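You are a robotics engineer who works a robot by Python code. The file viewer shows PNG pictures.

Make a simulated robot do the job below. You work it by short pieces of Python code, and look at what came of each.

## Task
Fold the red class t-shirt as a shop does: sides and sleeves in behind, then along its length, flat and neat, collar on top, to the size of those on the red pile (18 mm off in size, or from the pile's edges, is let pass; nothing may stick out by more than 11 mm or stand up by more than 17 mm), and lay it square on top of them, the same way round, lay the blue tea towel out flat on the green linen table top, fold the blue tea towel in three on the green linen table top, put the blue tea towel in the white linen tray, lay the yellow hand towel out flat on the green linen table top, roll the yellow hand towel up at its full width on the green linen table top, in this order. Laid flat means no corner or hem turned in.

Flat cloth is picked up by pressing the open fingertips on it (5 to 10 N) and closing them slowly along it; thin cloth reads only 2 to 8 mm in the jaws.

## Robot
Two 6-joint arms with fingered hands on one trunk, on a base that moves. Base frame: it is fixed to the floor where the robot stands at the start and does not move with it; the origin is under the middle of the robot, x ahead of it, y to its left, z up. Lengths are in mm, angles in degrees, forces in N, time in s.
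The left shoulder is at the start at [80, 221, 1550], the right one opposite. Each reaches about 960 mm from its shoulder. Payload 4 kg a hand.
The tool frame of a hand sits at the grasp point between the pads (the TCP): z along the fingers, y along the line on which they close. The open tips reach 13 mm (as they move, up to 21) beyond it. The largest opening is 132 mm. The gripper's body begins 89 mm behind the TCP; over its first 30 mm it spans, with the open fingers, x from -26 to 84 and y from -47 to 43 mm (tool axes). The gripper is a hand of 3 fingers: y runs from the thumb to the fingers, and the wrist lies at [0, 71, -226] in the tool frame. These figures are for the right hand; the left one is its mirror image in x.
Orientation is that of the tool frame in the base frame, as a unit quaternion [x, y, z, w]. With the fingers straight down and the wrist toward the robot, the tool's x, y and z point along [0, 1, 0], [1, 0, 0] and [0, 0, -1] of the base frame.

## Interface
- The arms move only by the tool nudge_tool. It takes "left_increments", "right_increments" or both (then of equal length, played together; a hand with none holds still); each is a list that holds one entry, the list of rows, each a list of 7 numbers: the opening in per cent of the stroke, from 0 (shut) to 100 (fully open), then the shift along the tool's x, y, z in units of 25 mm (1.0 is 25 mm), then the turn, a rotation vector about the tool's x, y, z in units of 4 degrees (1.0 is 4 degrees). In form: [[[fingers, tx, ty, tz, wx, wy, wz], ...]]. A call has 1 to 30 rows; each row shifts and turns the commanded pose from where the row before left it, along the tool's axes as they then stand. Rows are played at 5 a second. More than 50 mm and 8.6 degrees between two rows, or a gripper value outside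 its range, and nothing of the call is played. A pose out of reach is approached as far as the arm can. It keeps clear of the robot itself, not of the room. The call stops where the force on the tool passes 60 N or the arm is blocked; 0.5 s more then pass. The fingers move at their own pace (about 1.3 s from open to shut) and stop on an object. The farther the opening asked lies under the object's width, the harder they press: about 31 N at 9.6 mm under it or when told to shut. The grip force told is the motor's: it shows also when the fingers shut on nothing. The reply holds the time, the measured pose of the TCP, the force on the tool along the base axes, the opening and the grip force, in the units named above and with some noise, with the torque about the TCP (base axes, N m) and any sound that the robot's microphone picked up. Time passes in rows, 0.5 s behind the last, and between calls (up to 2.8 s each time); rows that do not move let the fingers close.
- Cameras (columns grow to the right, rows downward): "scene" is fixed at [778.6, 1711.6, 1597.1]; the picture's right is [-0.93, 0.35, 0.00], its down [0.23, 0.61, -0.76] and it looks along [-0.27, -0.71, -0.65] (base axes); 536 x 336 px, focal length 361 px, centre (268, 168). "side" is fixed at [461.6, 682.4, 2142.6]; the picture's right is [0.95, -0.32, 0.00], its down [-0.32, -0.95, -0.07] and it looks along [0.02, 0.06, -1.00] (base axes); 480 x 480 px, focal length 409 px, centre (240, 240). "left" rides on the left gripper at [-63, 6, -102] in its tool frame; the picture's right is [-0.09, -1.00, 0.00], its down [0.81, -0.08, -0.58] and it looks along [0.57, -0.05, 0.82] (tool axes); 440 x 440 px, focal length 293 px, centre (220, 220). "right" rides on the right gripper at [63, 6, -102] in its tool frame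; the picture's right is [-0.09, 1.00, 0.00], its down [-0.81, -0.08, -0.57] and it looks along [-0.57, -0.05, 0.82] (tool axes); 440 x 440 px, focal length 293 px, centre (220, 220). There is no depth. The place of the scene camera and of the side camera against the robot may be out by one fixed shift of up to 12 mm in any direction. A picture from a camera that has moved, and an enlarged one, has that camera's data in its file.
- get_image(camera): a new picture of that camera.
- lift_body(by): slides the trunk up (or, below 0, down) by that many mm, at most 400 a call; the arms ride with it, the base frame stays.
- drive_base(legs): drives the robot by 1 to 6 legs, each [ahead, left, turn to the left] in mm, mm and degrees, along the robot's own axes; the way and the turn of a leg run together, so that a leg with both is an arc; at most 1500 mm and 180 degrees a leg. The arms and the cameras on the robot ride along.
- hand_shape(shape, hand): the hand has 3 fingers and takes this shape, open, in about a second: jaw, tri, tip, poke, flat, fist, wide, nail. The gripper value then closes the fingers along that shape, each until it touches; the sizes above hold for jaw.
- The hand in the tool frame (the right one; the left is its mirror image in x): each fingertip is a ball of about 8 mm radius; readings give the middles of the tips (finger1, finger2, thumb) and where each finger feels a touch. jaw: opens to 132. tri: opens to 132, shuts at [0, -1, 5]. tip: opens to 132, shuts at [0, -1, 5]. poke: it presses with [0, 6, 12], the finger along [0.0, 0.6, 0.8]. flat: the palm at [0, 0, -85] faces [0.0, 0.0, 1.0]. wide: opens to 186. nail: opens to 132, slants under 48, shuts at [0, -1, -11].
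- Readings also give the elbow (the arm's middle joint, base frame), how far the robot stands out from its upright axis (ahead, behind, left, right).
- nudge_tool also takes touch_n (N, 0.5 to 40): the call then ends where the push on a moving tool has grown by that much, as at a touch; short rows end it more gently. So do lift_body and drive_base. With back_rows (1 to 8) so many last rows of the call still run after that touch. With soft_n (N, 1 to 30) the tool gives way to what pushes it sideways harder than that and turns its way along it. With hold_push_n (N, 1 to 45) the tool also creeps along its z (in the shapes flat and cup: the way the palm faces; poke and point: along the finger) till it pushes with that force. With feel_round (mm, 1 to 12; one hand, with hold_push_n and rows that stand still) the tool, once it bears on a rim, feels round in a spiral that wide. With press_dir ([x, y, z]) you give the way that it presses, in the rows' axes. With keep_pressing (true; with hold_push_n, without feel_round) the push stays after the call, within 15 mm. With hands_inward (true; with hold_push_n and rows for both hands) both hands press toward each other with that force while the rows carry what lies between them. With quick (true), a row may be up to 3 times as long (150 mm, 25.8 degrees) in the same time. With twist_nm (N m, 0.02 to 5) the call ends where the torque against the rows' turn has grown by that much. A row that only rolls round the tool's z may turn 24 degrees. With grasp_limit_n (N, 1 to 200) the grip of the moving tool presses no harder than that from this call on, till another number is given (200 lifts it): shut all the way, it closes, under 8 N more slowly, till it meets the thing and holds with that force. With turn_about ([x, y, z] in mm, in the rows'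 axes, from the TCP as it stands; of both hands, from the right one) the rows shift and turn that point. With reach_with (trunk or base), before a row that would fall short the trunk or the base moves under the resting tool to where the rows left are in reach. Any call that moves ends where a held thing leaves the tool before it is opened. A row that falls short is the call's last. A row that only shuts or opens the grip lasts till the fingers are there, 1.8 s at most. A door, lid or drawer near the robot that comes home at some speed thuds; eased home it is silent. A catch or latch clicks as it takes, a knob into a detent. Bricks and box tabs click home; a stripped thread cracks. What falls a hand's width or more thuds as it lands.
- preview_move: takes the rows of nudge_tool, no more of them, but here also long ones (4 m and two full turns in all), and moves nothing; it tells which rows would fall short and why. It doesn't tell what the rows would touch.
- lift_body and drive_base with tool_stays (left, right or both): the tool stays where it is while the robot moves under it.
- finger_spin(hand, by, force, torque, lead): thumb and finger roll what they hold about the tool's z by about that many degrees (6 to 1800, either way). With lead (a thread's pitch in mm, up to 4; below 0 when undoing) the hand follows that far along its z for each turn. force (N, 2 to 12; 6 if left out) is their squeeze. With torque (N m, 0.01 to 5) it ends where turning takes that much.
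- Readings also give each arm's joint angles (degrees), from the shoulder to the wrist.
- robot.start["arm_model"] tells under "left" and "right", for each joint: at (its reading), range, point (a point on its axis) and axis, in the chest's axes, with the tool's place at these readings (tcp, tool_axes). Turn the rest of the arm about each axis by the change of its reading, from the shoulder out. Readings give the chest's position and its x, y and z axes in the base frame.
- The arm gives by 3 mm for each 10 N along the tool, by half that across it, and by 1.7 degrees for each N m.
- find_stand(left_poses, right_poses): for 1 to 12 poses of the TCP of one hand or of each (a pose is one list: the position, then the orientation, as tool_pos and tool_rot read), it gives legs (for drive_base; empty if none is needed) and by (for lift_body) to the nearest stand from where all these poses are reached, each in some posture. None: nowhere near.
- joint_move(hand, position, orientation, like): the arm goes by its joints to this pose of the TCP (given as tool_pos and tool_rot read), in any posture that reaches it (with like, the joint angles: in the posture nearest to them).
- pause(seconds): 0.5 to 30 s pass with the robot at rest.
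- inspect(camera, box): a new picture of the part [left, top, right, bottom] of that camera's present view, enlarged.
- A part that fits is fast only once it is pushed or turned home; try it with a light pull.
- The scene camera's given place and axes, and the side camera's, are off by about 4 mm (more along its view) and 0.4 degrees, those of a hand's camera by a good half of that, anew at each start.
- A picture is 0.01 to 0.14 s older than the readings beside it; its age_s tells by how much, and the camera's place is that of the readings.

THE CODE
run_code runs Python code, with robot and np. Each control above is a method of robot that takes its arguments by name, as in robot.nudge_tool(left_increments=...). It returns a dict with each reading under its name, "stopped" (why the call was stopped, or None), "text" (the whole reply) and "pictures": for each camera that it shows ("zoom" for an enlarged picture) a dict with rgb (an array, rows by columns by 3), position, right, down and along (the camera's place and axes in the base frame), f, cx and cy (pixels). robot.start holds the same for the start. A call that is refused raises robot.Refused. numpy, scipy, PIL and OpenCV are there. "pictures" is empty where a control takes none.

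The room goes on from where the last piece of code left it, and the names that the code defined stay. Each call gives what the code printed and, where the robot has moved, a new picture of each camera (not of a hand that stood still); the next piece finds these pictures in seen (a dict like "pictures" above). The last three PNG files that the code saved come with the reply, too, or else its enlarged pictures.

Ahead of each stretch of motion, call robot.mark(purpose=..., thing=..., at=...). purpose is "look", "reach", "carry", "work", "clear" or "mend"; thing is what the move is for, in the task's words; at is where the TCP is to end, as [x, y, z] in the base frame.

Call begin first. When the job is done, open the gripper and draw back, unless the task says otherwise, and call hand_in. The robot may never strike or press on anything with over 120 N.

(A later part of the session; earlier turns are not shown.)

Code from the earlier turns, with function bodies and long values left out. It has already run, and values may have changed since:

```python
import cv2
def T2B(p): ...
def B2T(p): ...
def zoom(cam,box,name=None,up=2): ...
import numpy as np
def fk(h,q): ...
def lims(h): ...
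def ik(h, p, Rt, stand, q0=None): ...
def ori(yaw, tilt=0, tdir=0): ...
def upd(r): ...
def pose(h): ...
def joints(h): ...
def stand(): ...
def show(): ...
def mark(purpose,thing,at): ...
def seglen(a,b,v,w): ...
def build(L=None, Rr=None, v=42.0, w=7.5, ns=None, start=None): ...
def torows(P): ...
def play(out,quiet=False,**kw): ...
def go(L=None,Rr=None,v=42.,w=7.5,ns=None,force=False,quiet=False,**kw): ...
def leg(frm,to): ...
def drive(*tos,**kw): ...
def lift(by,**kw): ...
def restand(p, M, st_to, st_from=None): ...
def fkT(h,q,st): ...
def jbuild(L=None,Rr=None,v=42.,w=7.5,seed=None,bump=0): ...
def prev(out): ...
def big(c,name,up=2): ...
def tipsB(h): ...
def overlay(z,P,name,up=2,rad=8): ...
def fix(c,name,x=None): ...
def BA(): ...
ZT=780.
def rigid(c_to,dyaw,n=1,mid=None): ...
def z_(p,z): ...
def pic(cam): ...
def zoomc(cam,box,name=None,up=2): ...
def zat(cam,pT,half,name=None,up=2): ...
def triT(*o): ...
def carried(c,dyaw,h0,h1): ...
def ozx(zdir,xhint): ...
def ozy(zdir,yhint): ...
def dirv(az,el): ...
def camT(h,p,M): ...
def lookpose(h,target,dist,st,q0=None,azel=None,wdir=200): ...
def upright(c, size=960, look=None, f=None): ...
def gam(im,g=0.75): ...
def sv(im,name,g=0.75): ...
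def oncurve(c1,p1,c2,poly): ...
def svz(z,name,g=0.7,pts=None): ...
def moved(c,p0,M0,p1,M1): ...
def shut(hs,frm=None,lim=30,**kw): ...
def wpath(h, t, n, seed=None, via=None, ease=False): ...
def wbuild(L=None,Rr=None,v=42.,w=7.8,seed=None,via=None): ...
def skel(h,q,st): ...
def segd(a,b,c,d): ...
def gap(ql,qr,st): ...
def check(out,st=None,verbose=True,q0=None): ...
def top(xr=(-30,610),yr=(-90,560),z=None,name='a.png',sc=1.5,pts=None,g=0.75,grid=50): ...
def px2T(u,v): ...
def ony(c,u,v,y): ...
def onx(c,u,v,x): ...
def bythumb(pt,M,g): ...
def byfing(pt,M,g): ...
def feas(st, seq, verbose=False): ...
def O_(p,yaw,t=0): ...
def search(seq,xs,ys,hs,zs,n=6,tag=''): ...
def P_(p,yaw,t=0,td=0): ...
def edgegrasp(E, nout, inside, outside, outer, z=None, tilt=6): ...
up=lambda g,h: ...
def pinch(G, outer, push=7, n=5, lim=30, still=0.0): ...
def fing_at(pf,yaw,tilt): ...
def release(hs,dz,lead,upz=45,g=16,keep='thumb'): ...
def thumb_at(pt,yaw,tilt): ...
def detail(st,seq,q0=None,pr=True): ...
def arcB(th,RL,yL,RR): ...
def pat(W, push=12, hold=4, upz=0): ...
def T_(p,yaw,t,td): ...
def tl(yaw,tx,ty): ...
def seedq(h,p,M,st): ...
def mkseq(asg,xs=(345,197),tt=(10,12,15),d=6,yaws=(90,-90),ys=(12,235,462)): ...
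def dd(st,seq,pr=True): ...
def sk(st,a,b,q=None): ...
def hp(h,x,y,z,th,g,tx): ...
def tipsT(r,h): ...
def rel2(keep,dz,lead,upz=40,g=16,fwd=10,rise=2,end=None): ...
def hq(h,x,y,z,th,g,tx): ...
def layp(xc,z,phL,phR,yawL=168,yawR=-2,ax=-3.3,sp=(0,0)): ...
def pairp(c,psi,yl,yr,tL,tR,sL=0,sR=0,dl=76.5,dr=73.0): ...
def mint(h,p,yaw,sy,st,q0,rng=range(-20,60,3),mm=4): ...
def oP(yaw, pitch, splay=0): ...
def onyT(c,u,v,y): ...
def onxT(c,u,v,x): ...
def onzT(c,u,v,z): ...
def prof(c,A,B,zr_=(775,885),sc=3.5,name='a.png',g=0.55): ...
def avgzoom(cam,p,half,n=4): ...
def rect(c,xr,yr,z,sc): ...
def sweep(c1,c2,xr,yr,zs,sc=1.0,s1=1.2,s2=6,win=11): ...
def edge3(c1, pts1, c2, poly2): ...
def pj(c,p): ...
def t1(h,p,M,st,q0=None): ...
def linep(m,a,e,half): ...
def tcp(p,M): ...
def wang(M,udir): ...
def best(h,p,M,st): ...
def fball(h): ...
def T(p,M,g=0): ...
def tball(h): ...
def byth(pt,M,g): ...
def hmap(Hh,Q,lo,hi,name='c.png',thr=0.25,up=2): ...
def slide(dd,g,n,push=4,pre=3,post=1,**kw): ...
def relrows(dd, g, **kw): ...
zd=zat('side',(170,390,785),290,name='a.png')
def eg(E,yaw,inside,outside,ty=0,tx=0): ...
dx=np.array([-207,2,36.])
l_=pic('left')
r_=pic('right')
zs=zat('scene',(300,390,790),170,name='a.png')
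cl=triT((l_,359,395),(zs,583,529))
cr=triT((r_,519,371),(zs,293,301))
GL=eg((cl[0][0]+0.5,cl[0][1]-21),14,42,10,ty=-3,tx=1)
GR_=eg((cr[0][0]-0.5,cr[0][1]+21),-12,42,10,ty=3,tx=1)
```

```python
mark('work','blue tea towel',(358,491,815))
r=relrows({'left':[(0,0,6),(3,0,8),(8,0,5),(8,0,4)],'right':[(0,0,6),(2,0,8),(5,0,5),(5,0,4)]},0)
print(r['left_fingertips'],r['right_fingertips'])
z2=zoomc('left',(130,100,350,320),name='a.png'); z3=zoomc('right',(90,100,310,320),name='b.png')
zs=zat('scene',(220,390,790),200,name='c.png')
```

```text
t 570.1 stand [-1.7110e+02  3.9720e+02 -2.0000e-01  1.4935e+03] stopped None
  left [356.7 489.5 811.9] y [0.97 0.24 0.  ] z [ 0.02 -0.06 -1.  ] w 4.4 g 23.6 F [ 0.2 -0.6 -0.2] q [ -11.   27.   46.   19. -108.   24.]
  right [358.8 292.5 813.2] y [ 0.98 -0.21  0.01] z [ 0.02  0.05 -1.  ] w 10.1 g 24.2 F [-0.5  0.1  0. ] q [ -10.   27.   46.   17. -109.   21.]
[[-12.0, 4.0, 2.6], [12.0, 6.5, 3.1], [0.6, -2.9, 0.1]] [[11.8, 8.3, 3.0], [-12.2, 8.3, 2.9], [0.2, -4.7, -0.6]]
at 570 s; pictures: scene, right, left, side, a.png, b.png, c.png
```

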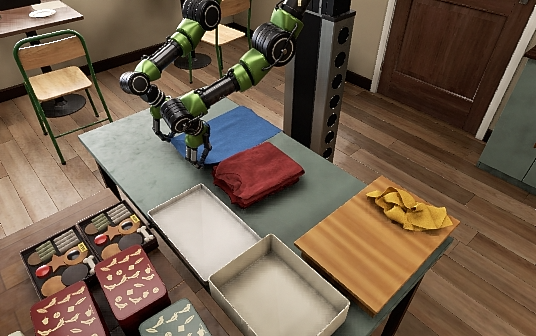

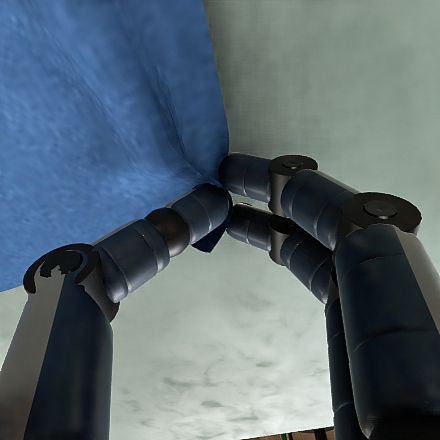

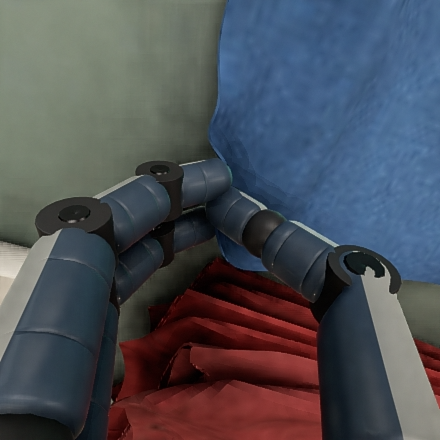

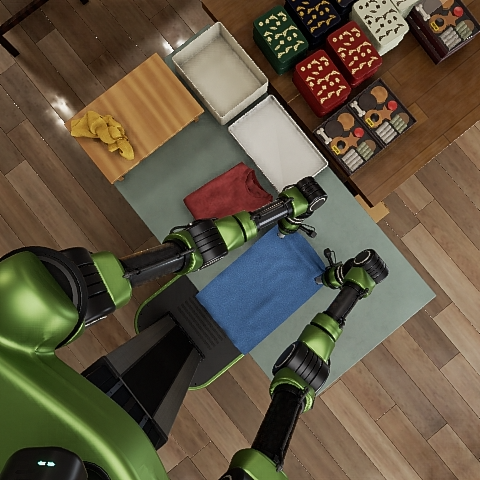

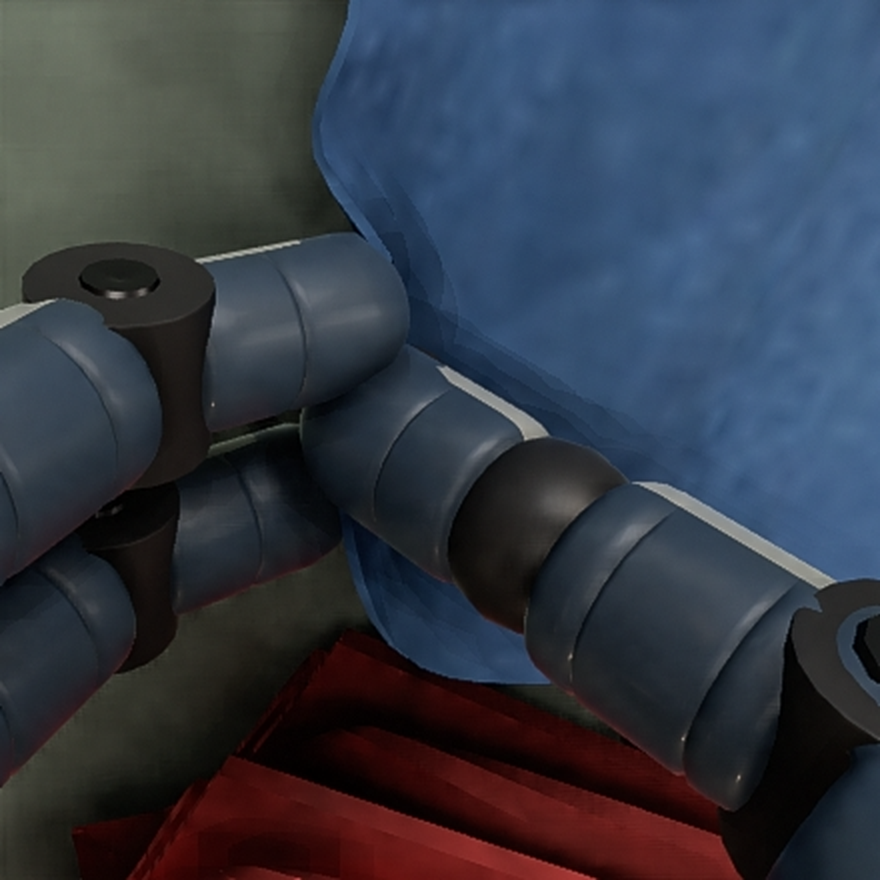

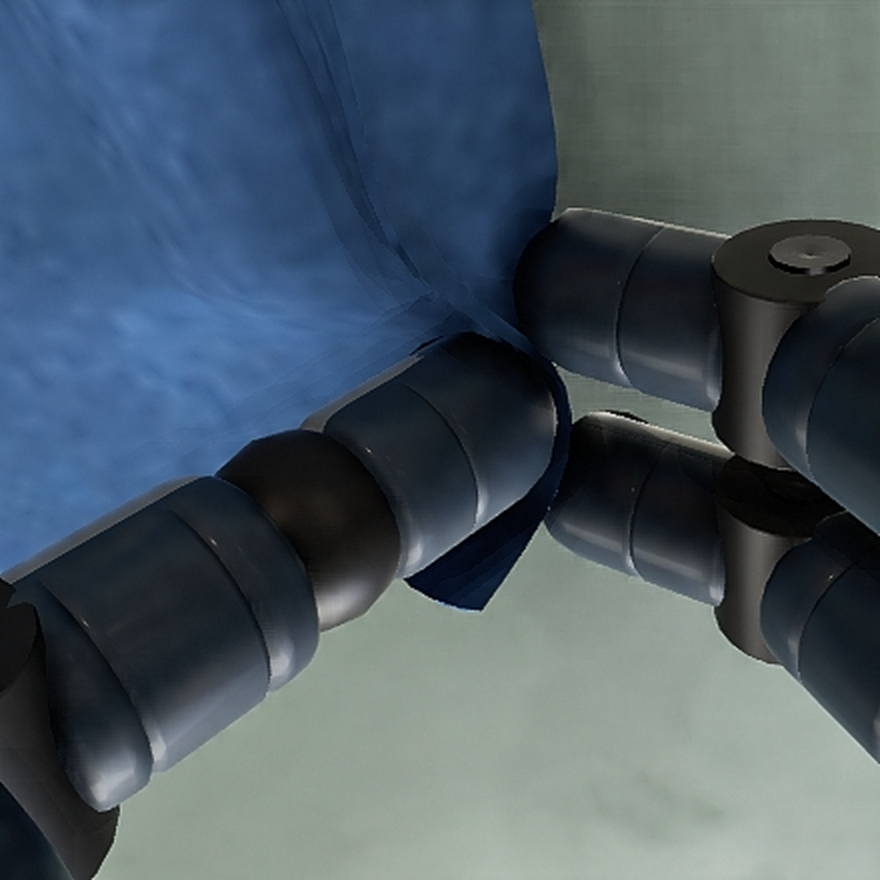

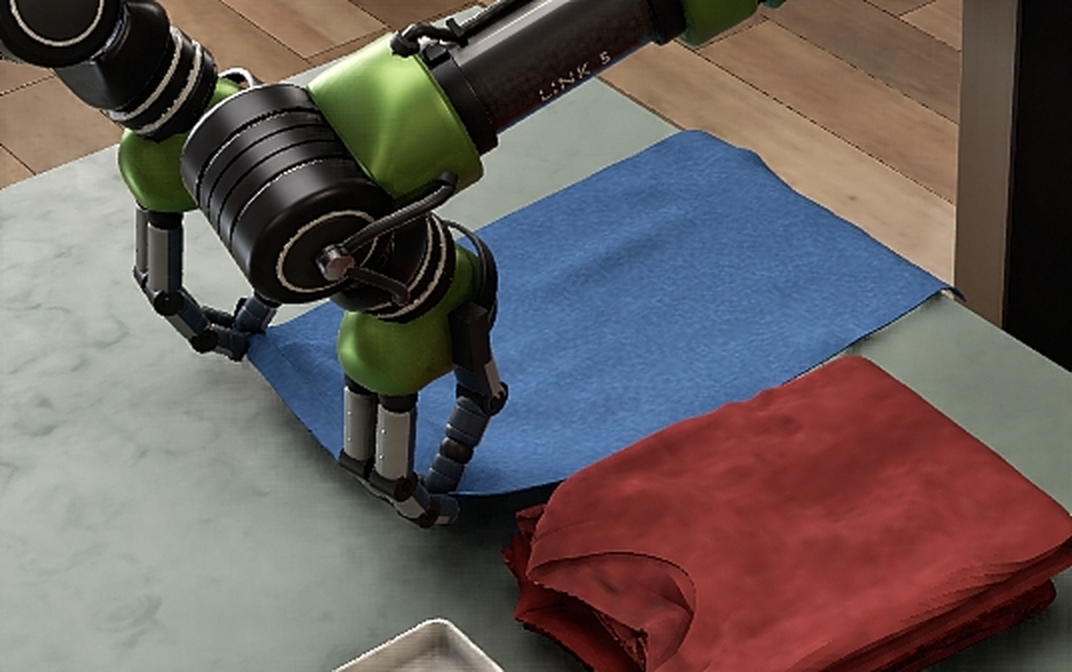

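```python
zn=avgzoom('side',(170,390,785),290,n=5)
def shift(ca,cb,xr,yr,m=45):
    A=rect(ca,xr,yr,782,2).astype(np.float32).mean(-1); B=rect(cb,(xr[0]-m,xr[1]+m),(yr[0]-m,yr[1]+m),782,2).astype(np.float32).mean(-1)
    f=lambda a:cv2.GaussianBlur(a,(0,0),1.5)-cv2.GaussianBlur(a,(0,0),10)
    R=cv2.matchTemplate(f(B),f(A),cv2.TM_CCOEFF_NORMED); _,v,_,loc=cv2.minMaxLoc(R)
    return round(v,2),-(loc[1]/2-m),-(loc[0]/2-m)
for yr in ((290,350),(360,420),(430,490)):
    print(yr,shift(zd,zn,(70,170),yr),shift(zd,zn,(150,250),yr))
z1=zat('side',(0,390,780),150,name='a.png')
```

```text
(290, 350) (0.7, 23.0, -4.0) (0.69, 23.5, -1.5)
(360, 420) (0.81, 21.0, -3.0) (0.89, 21.5, -1.5)
(430, 490) (0.9, 20.0, -2.0) (0.83, 20.5, -1.0)
at 570 s; pictures: a.png
```

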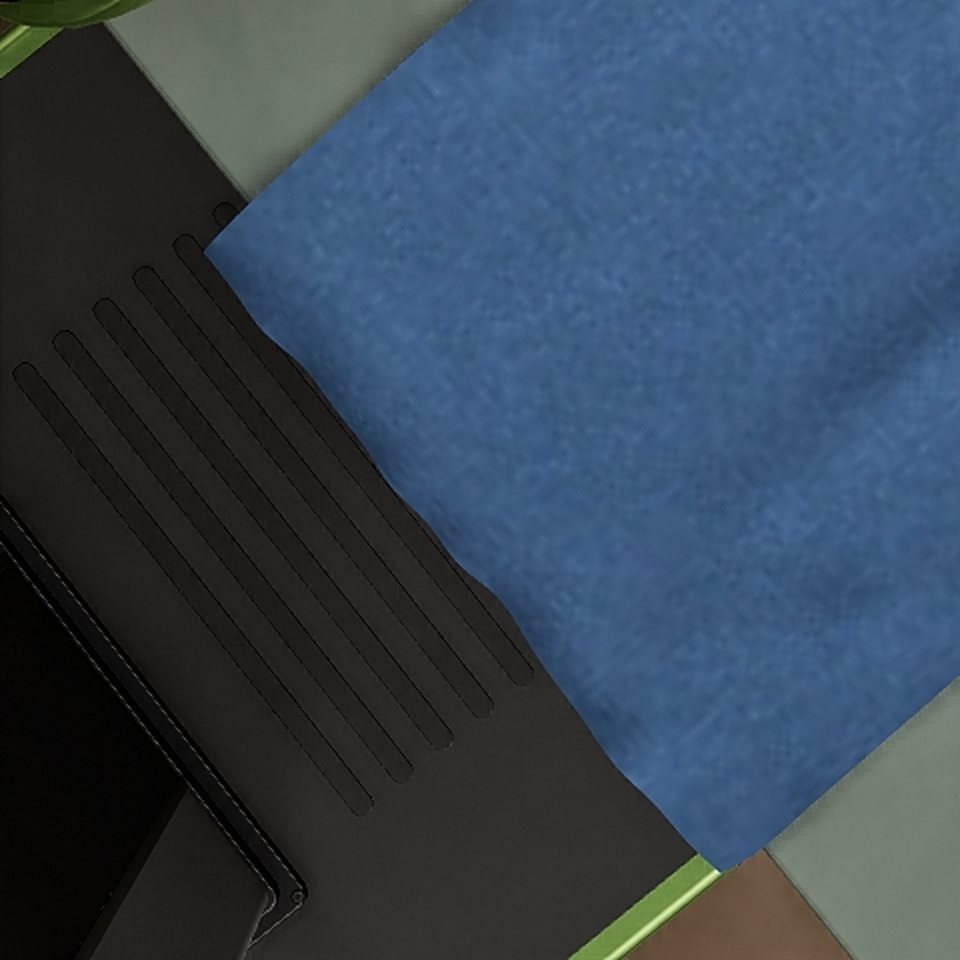

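```python
yl,yr=489,291
W=[(362,818,3),(345,845,10),(305,868,18),(255,872,22),(210,852,22),(180,818,18)]
L=[((x,yl,z),tl(12,tx,-5),0) for x,z,tx in W]; Rr=[((x+(0 if i else -3),yr,z),tl(-12,tx,5),0) for i,(x,z,tx) in enumerate(W)]
mark('work','blue tea towel',L[-1][0])
r=go(L,Rr,v=20,w=6)
zd=zat('side',(170,390,785),200,name='a.png')
zs=zat('scene',(200,390,790),170,name='b.png')
l_=pic('left'); svz(l_,'c.png')
```

```text
t 573.8 stand [-1.7100e+02  3.9720e+02 -2.0000e-01  1.4926e+03] stopped None
  left [179.6 487.3 817.2] y [0.93 0.22 0.28] z [ 0.31 -0.08 -0.95] w 0.9 g 24.1 F [0.2 0.7 0. ] q [ -20.  -14.   99.   19. -101.   30.]
  right [181.3 290.2 817.7] y [ 0.93 -0.22  0.28] z [ 0.3   0.09 -0.95] w 10.1 g 24.1 F [0.5 0.5 0.6] q [ -16.  -15.   99.   18. -102.   26.]
at 575 s; pictures: scene, right, left, side, a.png, b.png, c.png
```

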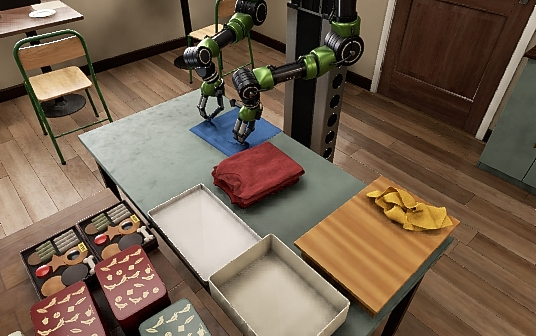

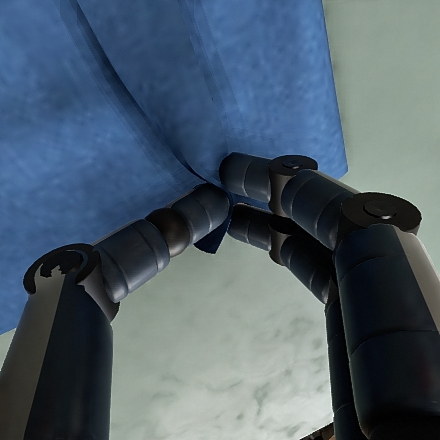

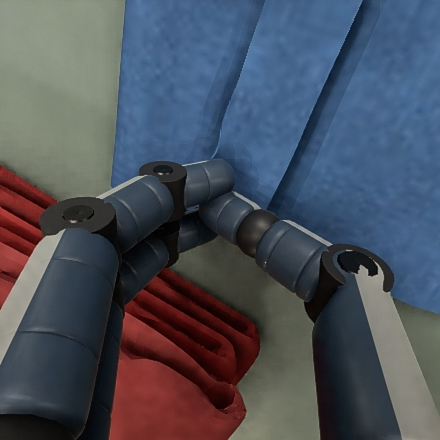

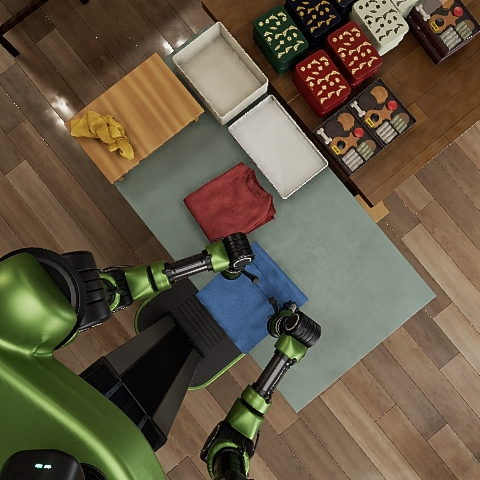

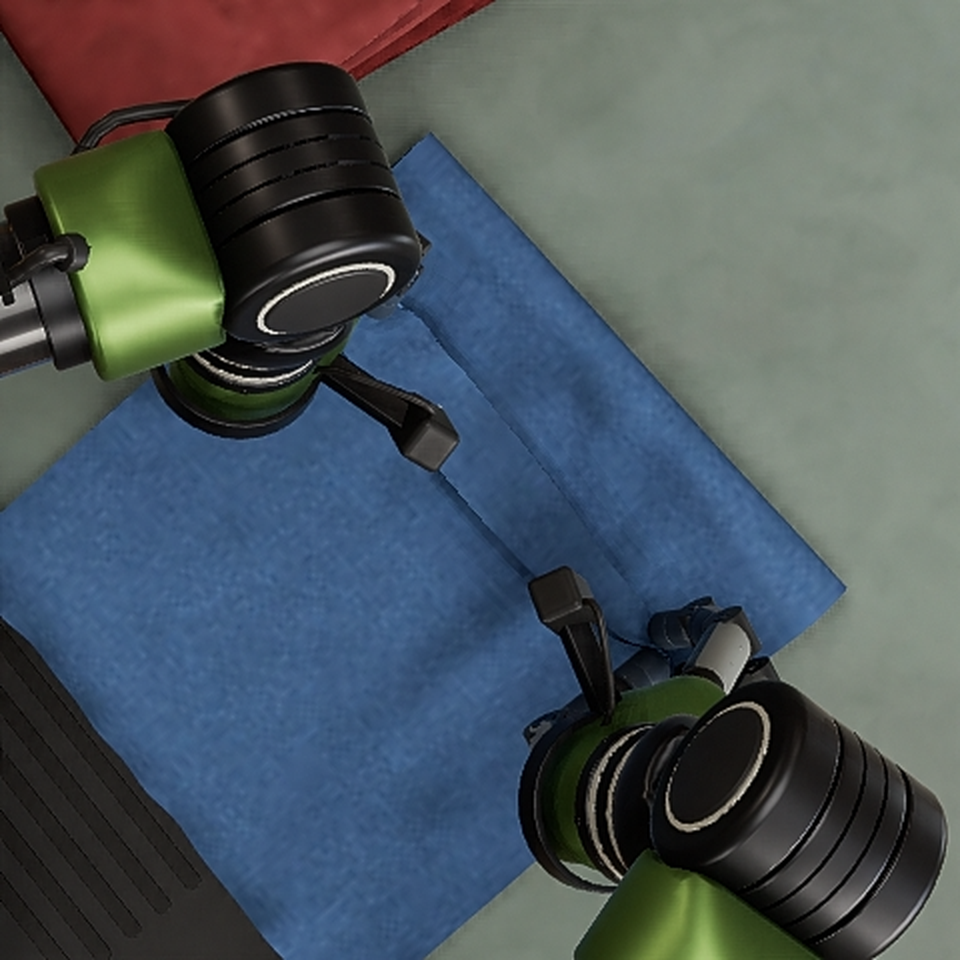

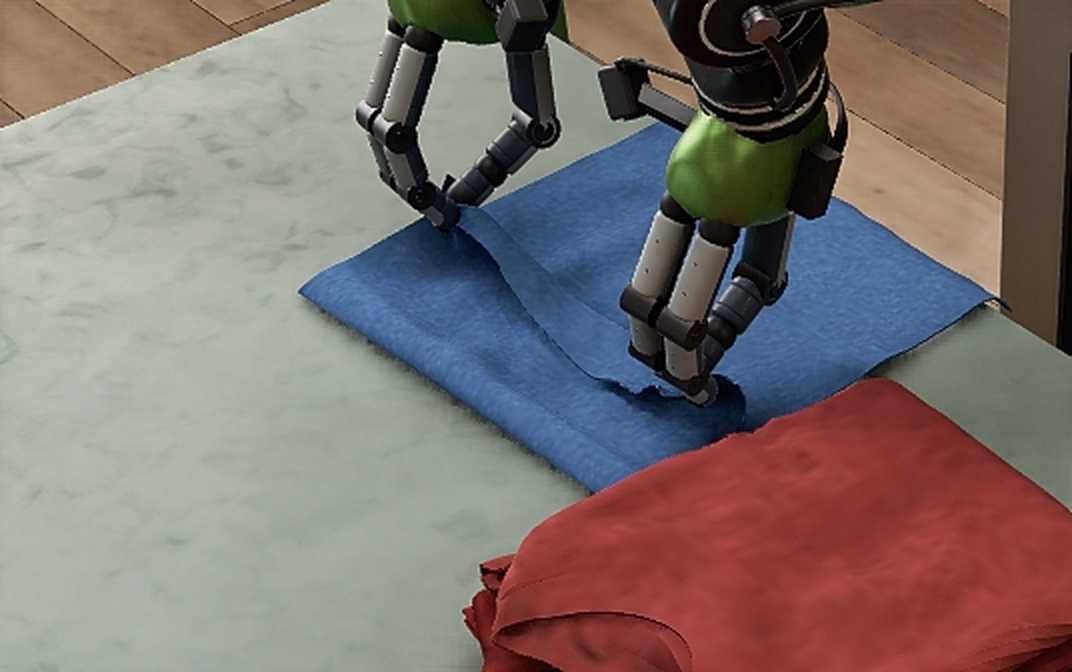

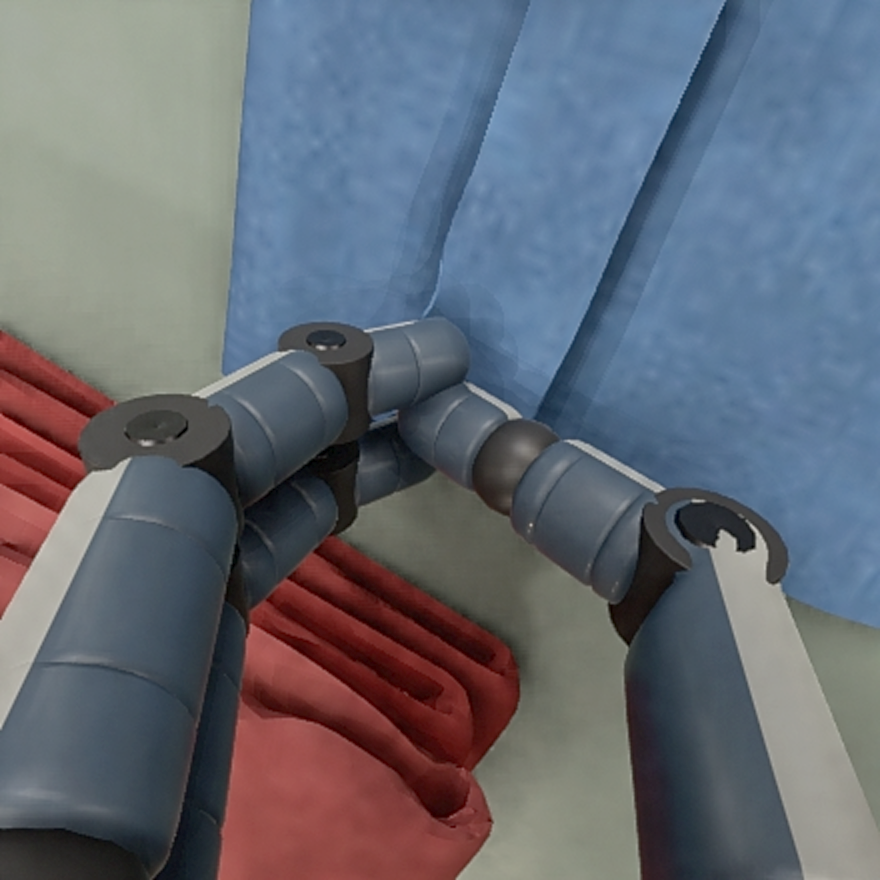

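```python
print('fold',onzT(zd,431,132,788),onzT(zd,847,588,788), triT((zd,847,588),(zs,299,291)))
print('hem edge',edge3(zd,[(415,310),(450,355),(500,415),(550,475),(600,545),(635,595)],zs,[(455,228),(500,272),(530,318),(565,352),(600,378),(640,395),(660,392)]))
print('hem fold',edge3(zd,[(445,478),(480,520),(525,572)],l_,[(540,420),(600,290),(660,150),(725,0)]))
print(r['left_fingertips'],r['right_fingertips'],r.get('left_touch'),r.get('right_touch'))
z1=zat('scene',(180,490,800),45,name='a.png'); z2=zat('scene',(180,290,800),45,name='b.png'); r_=pic('right'); svz(r_,'c.png')
```

```text
fold [245.7 519.3 788. ] [261.2 261.9 788. ] (array([261.7, 261. , 782.6]), [0.0, 0.0])
hem edge [(array([193.1, 465.3, 795.1]), [0.0, 0.0]), (array([192.8, 441.4, 788.7]), [0.1, 0.1]), (array([193.6, 408.5, 787.5]), [0.1, 0.1]), (array([193.9, 376.5, 792.8]), [0.0, 0.0]), (array([191.4, 342.5, 806.9]), [0.1, 0.1]), (array([189.7, 317.8, 809. ]), [0.1, 0.1])]
hem fold [(array([159.5, 398.9, 726.2]), [0.0, 0.0]), (array([158.3, 368. , 625.5]), [2.3, 2.3]), (array([ 166.1,  378.9, 1060. ]), [7.5, 7.5])]
[[-12.4, 2.3, 3.3], [12.1, 4.3, 4.8], [-0.7, -1.3, 0.1]] [[11.8, 8.3, 3.0], [-12.2, 8.3, 2.9], [0.2, -4.7, -0.6]] None None
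at 575 s; pictures: a.png, b.png, c.png
```

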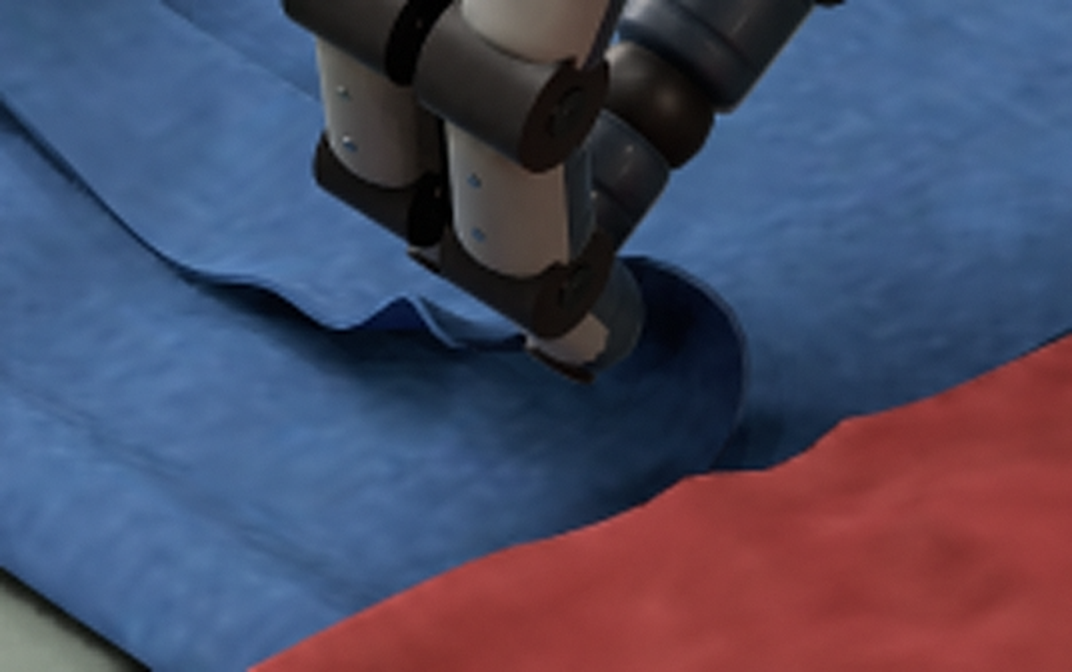

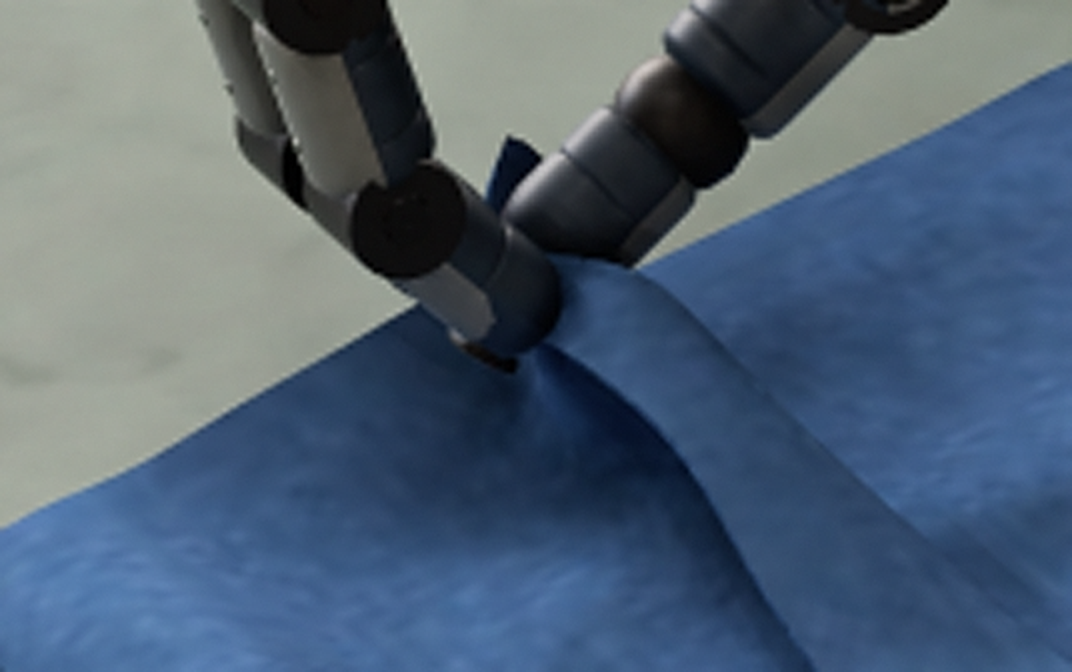

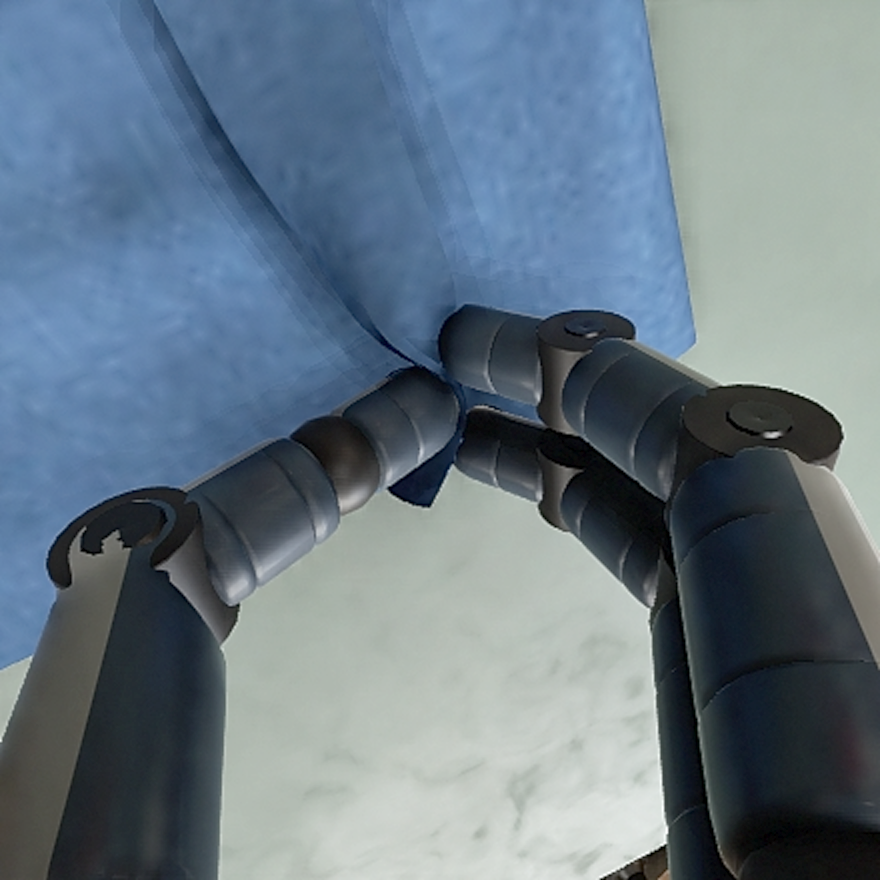

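```python
L=[((160,489,824),tl(10,18,-5),0),((138,490,812),tl(8,18,-5),0)]
Rr=[((158,290,824),tl(-10,18,5),0),((134,289,812),tl(-8,18,5),0)]
mark('work','blue tea towel',L[-1][0])
r=go(L,Rr,v=10,w=6)
zd=zat('side',(170,390,785),200,name='a.png')
zs=zat('scene',(170,390,790),130,name='b.png')
l_=pic('left'); svz(l_,'c.png')
```

```text
t 577.6 stand [-1.7100e+02  3.9720e+02 -2.0000e-01  1.4936e+03] stopped None
  left [136.8 492.2 813.3] y [0.94 0.15 0.3 ] z [ 0.31 -0.09 -0.95] w 0.9 g 24.2 F [-0.2 -0.3  0.1] q [-23. -20. 102.  17. -99.  29.]
  right [132.4 289.  813.2] y [ 0.94 -0.15  0.29] z [ 0.31  0.09 -0.95] w 10.1 g 24.1 F [-0.  -0.1  0.1] q [ -20.  -21.  103.   17. -100.   26.]
at 578 s; pictures: scene, right, left, side, a.png, b.png, c.png
```

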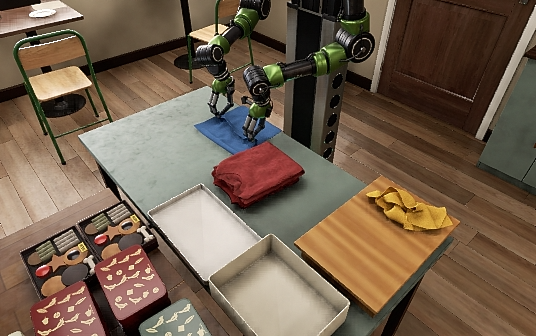

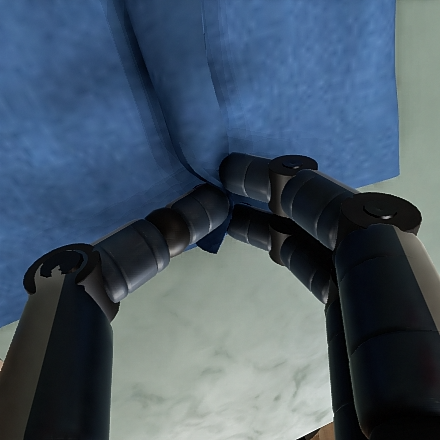

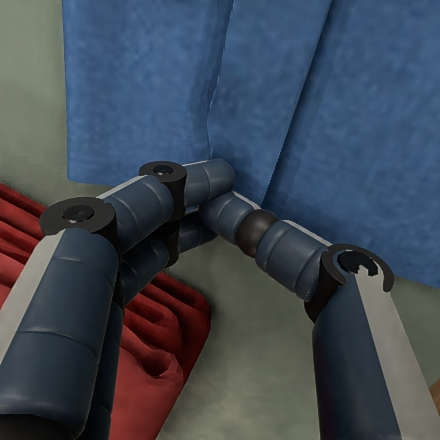

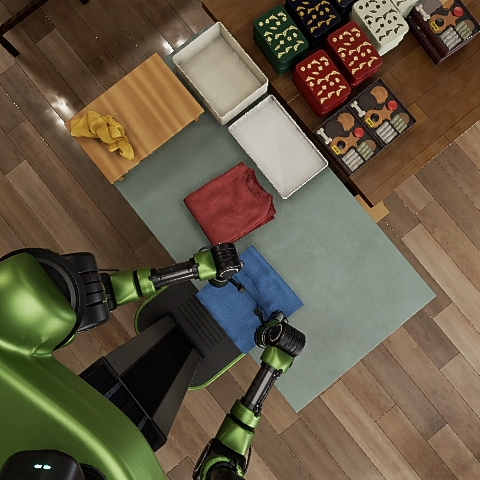

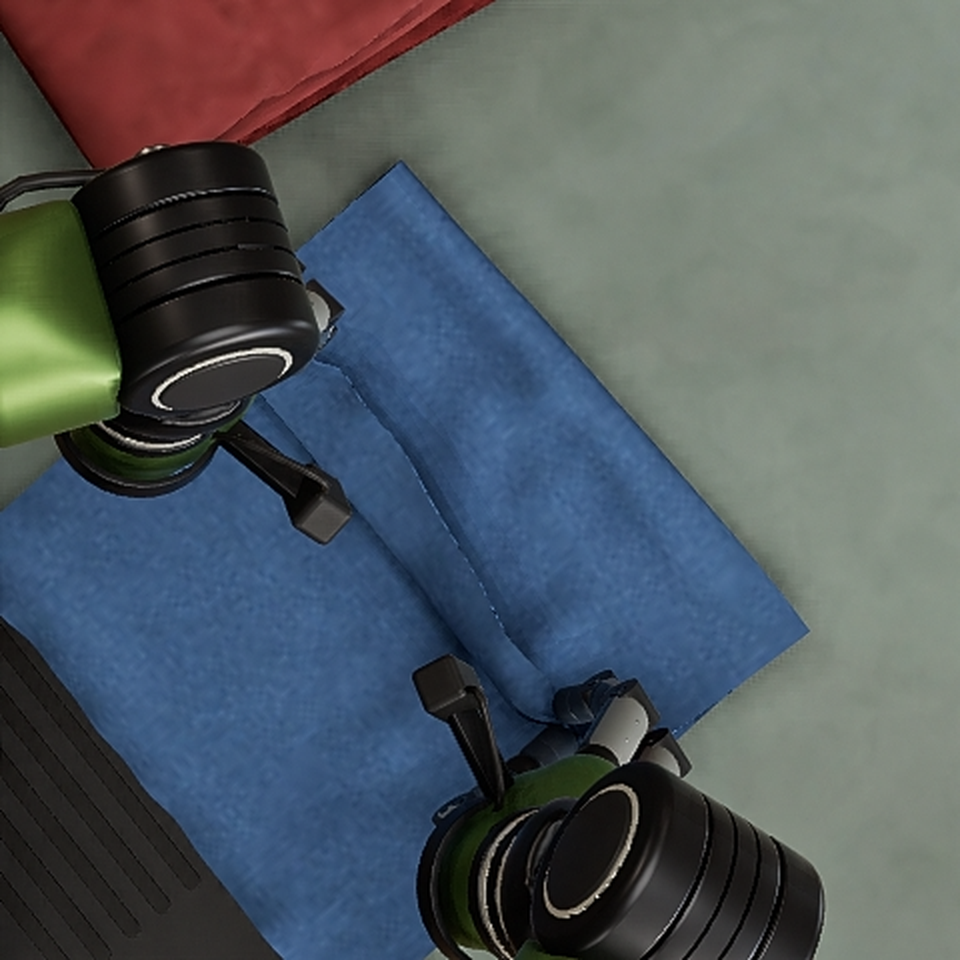

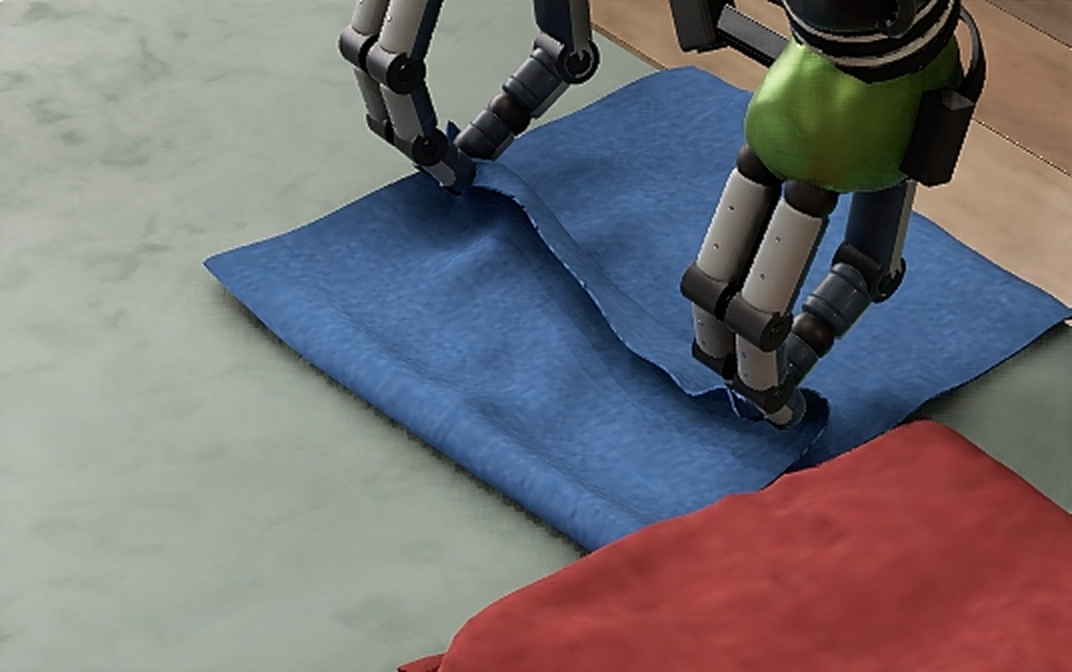

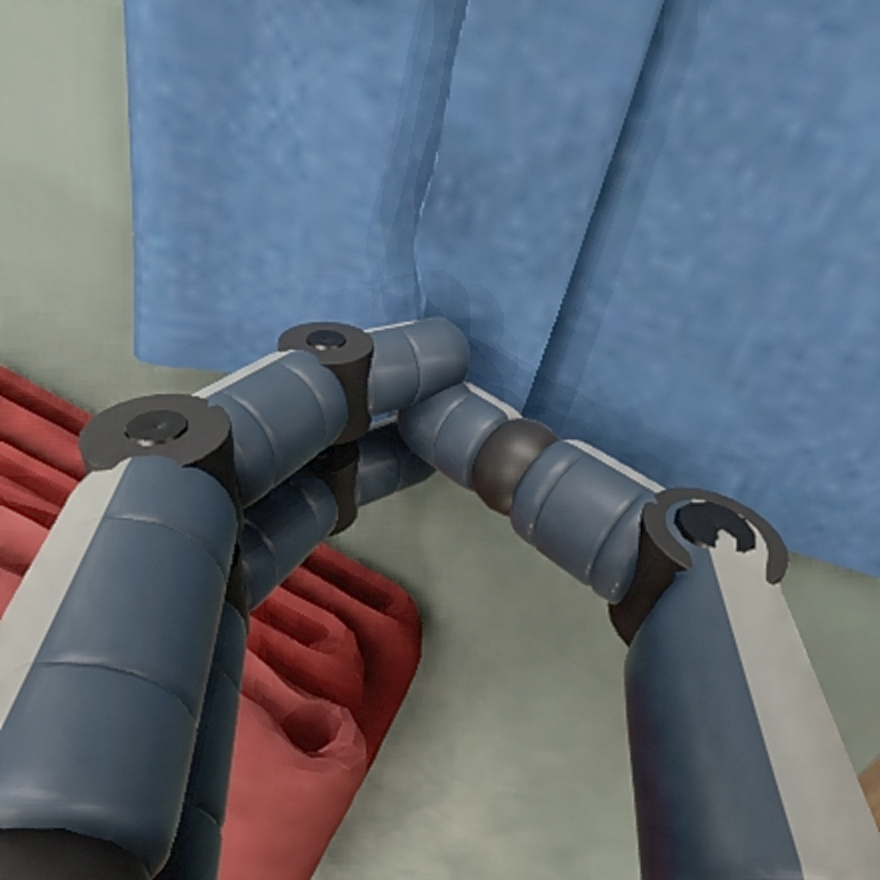

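```python
print('fold',onzT(zd,401,160,786),onzT(zd,809,630,786))
W=[(170,862,20),(235,888,24),(285,872,20),(250,868,22),(212,846,21),(188,814,18)]
L=[((x+(6 if i==5 else 0),490,z),tl(10,tx,-5),0) for i,(x,z,tx) in enumerate(W)]; Rr=[((x-(0,0,0,6,14,20)[i],290,z),tl(-10,tx,5),0) for i,(x,z,tx) in enumerate(W)]
mark('mend','blue tea towel',L[-1][0])
r=go(L,Rr,v=22,w=6)
zd=zat('side',(170,390,785),200,name='a.png')
zs=zat('scene',(190,390,790),130,name='b.png')
```

```text
fold [228.5 518.  786. ] [237.9 258.  786. ]
t 582.0 stand [-1.7110e+02  3.9720e+02 -2.0000e-01  1.4919e+03] stopped None
  left [193.2 489.2 813.2] y [0.94 0.19 0.29] z [ 0.31 -0.08 -0.95] w 0.8 g 23.9 F [-0.5 -0.9 -0.5] q [ -19.  -12.   96.   18. -101.   28.]
  right [168.4 290.  812.2] y [ 0.94 -0.19  0.29] z [ 0.31  0.08 -0.95] w 10.1 g 23.9 F [-0.6  0.7 -0.2] q [ -18.  -16.  100.   17. -101.   25.]
at 582 s; pictures: scene, right, left, side, a.png, b.png
```

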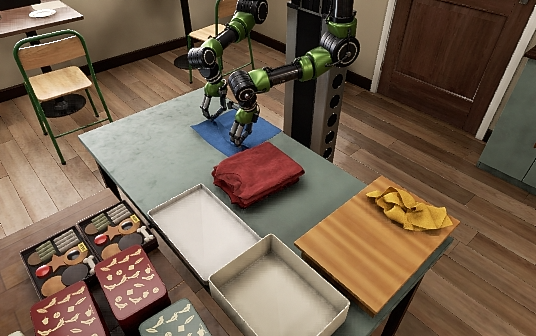

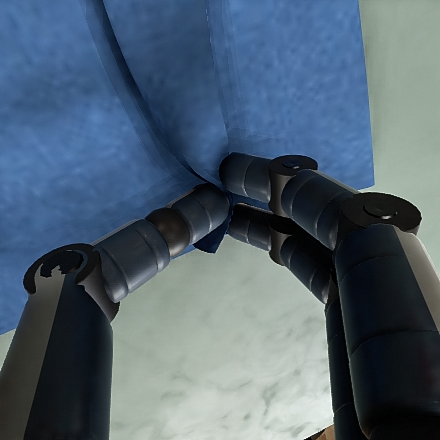

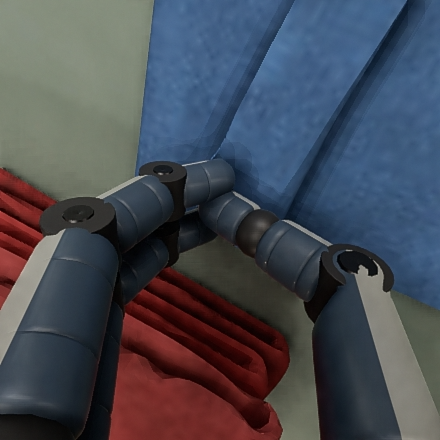

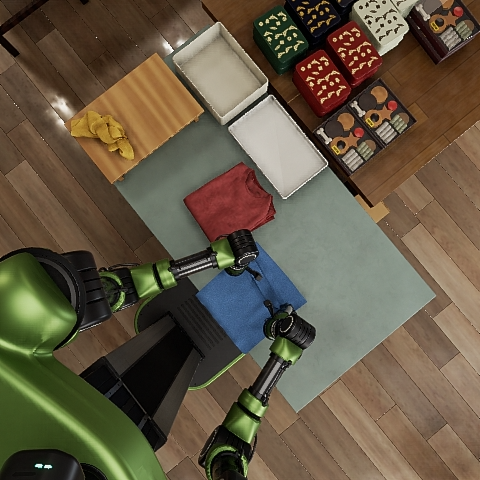

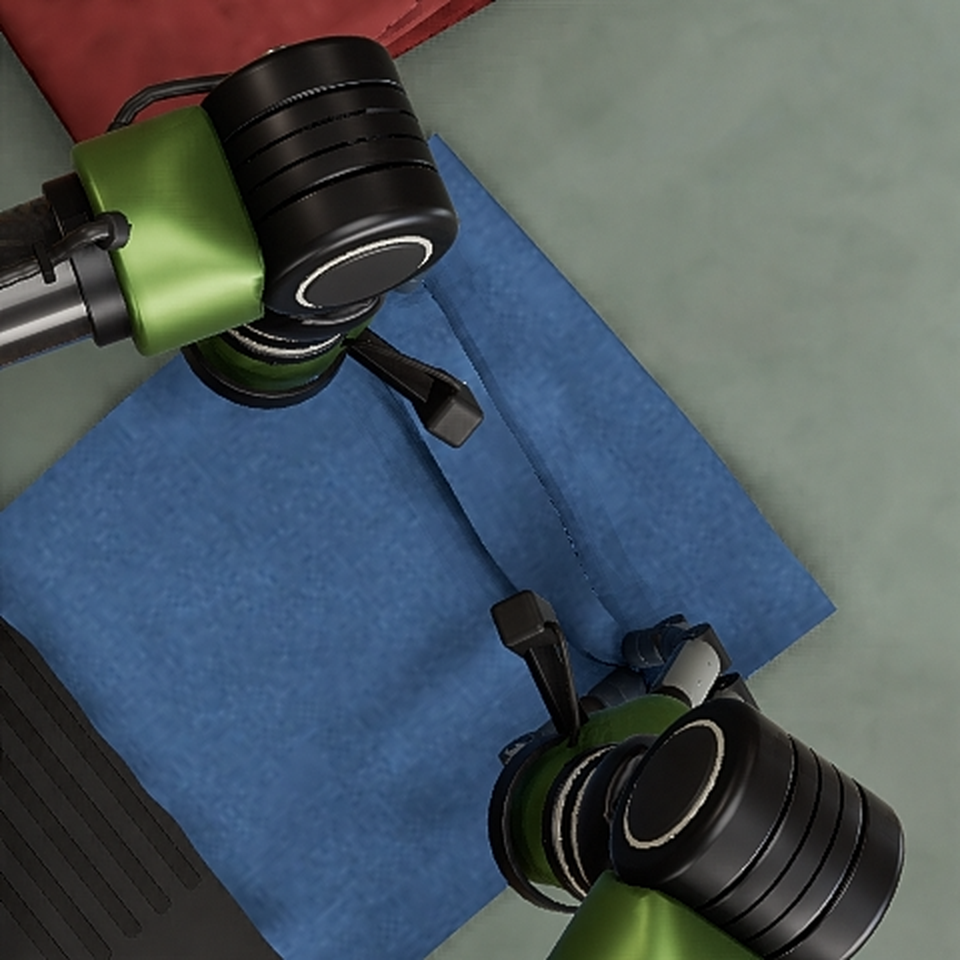

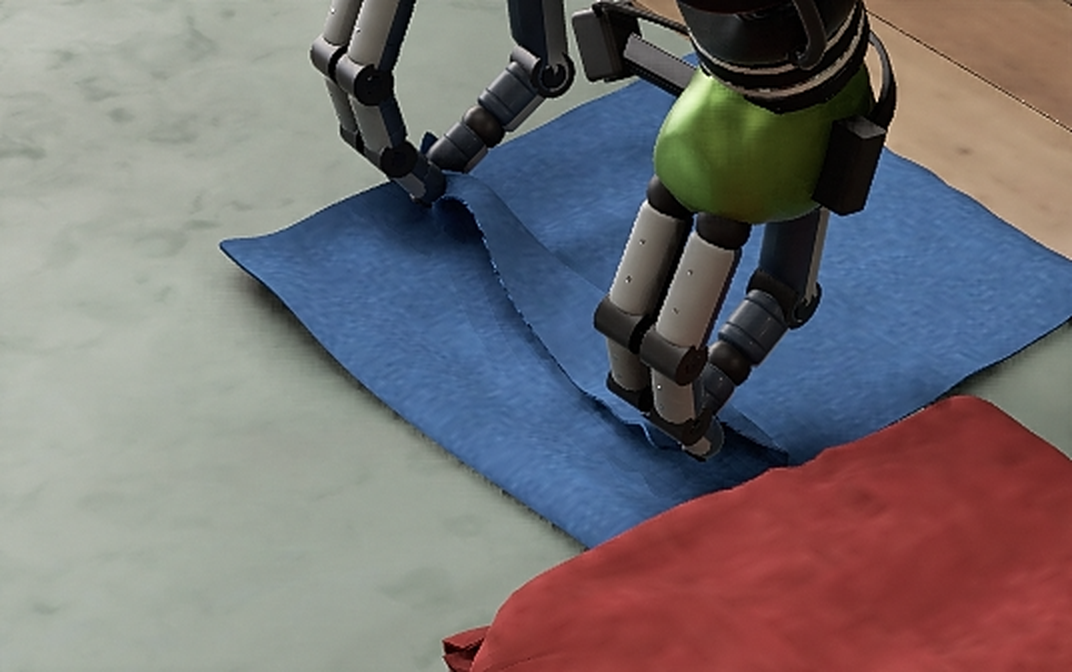

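```python
print('fold',onzT(zd,436,133,786),onzT(zd,836,608,790))
fl=fball('left'); fr=fball('right'); print(fl,fr)
ML=tl(10,10,-4); MR=tl(-10,10,4)
L=[byfing(fl+[0,0,4],ML,24),byfing(fl+[22,-4,16],ML,24)]
Rr=[byfing(fr+[0,0,4],MR,24),byfing(fr+[26,4,16],MR,24)]
mark('mend','blue tea towel',L[-1][0])
r=go(L,Rr,ns=[3,3])
zs=zat('scene',(190,390,790),130,name='a.png')
l_=pic('left'); svz(l_,'b.png'); r_=pic('right'); svz(r_,'c.png')
```

```text
fold [247.2 517.7 786. ] [252.2 258.7 790. ]
[202.29781497 490.34048099 810.77688333] [177.50823956 288.90918446 809.82343739]
left rows 6 err (0, 0) margin (3, 6, [-18.0, -7.0, 94.0, 20.0, -112.0, 29.0]) jump 3 qend [ -18.   -7.   94.   20. -112.   29.]
right rows 6 err (0, 0) margin (3, 6, [-18.0, -10.0, 97.0, 20.0, -112.0, 29.0]) jump 3 qend [ -18.  -10.   97.   20. -112.   29.]
gap (29, 4, 4, 6)
Traceback (most recent call last):
  File "code256", line 7, in <module>
    r=go(L,Rr,ns=[3,3])
Exception: out of reach by my model
at 582 s; pictures: none, as the robot has not moved
```

```python
ML=tl(10,12,-6); MR=tl(-10,12,6)
L=[byfing(fl+[0,0,4],ML,24),byfing(fl+[22,0,16],ML,24)]
Rr=[byfing(fr+[0,0,4],MR,24),byfing(fr+[26,0,16],MR,24)]
r=go(L,Rr,ns=[3,3])
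zs=zat('scene',(190,390,790),130,name='a.png')
l_=pic('left'); svz(l_,'b.png'); r_=pic('right'); svz(r_,'c.png')
```

```text
t 583.9 stand [-1.7100e+02  3.9720e+02 -2.0000e-01  1.4919e+03] stopped None
  left [202.1 486.4 826.9] y [0.97 0.18 0.19] z [ 0.21 -0.11 -0.97] w 30.9 g 0.1 F [ 0.2 -0.2 -0.3] q [ -17.   -8.   94.   20. -110.   27.]
  right [178.4 293.5 826.3] y [ 0.97 -0.18  0.19] z [ 0.21  0.1  -0.97] w 32.2 g 0.1 F [-1.   0.3 -0.2] q [ -15.  -11.   98.   19. -110.   25.]
at 584 s; pictures: scene, right, left, side, a.png, b.png, c.png
```

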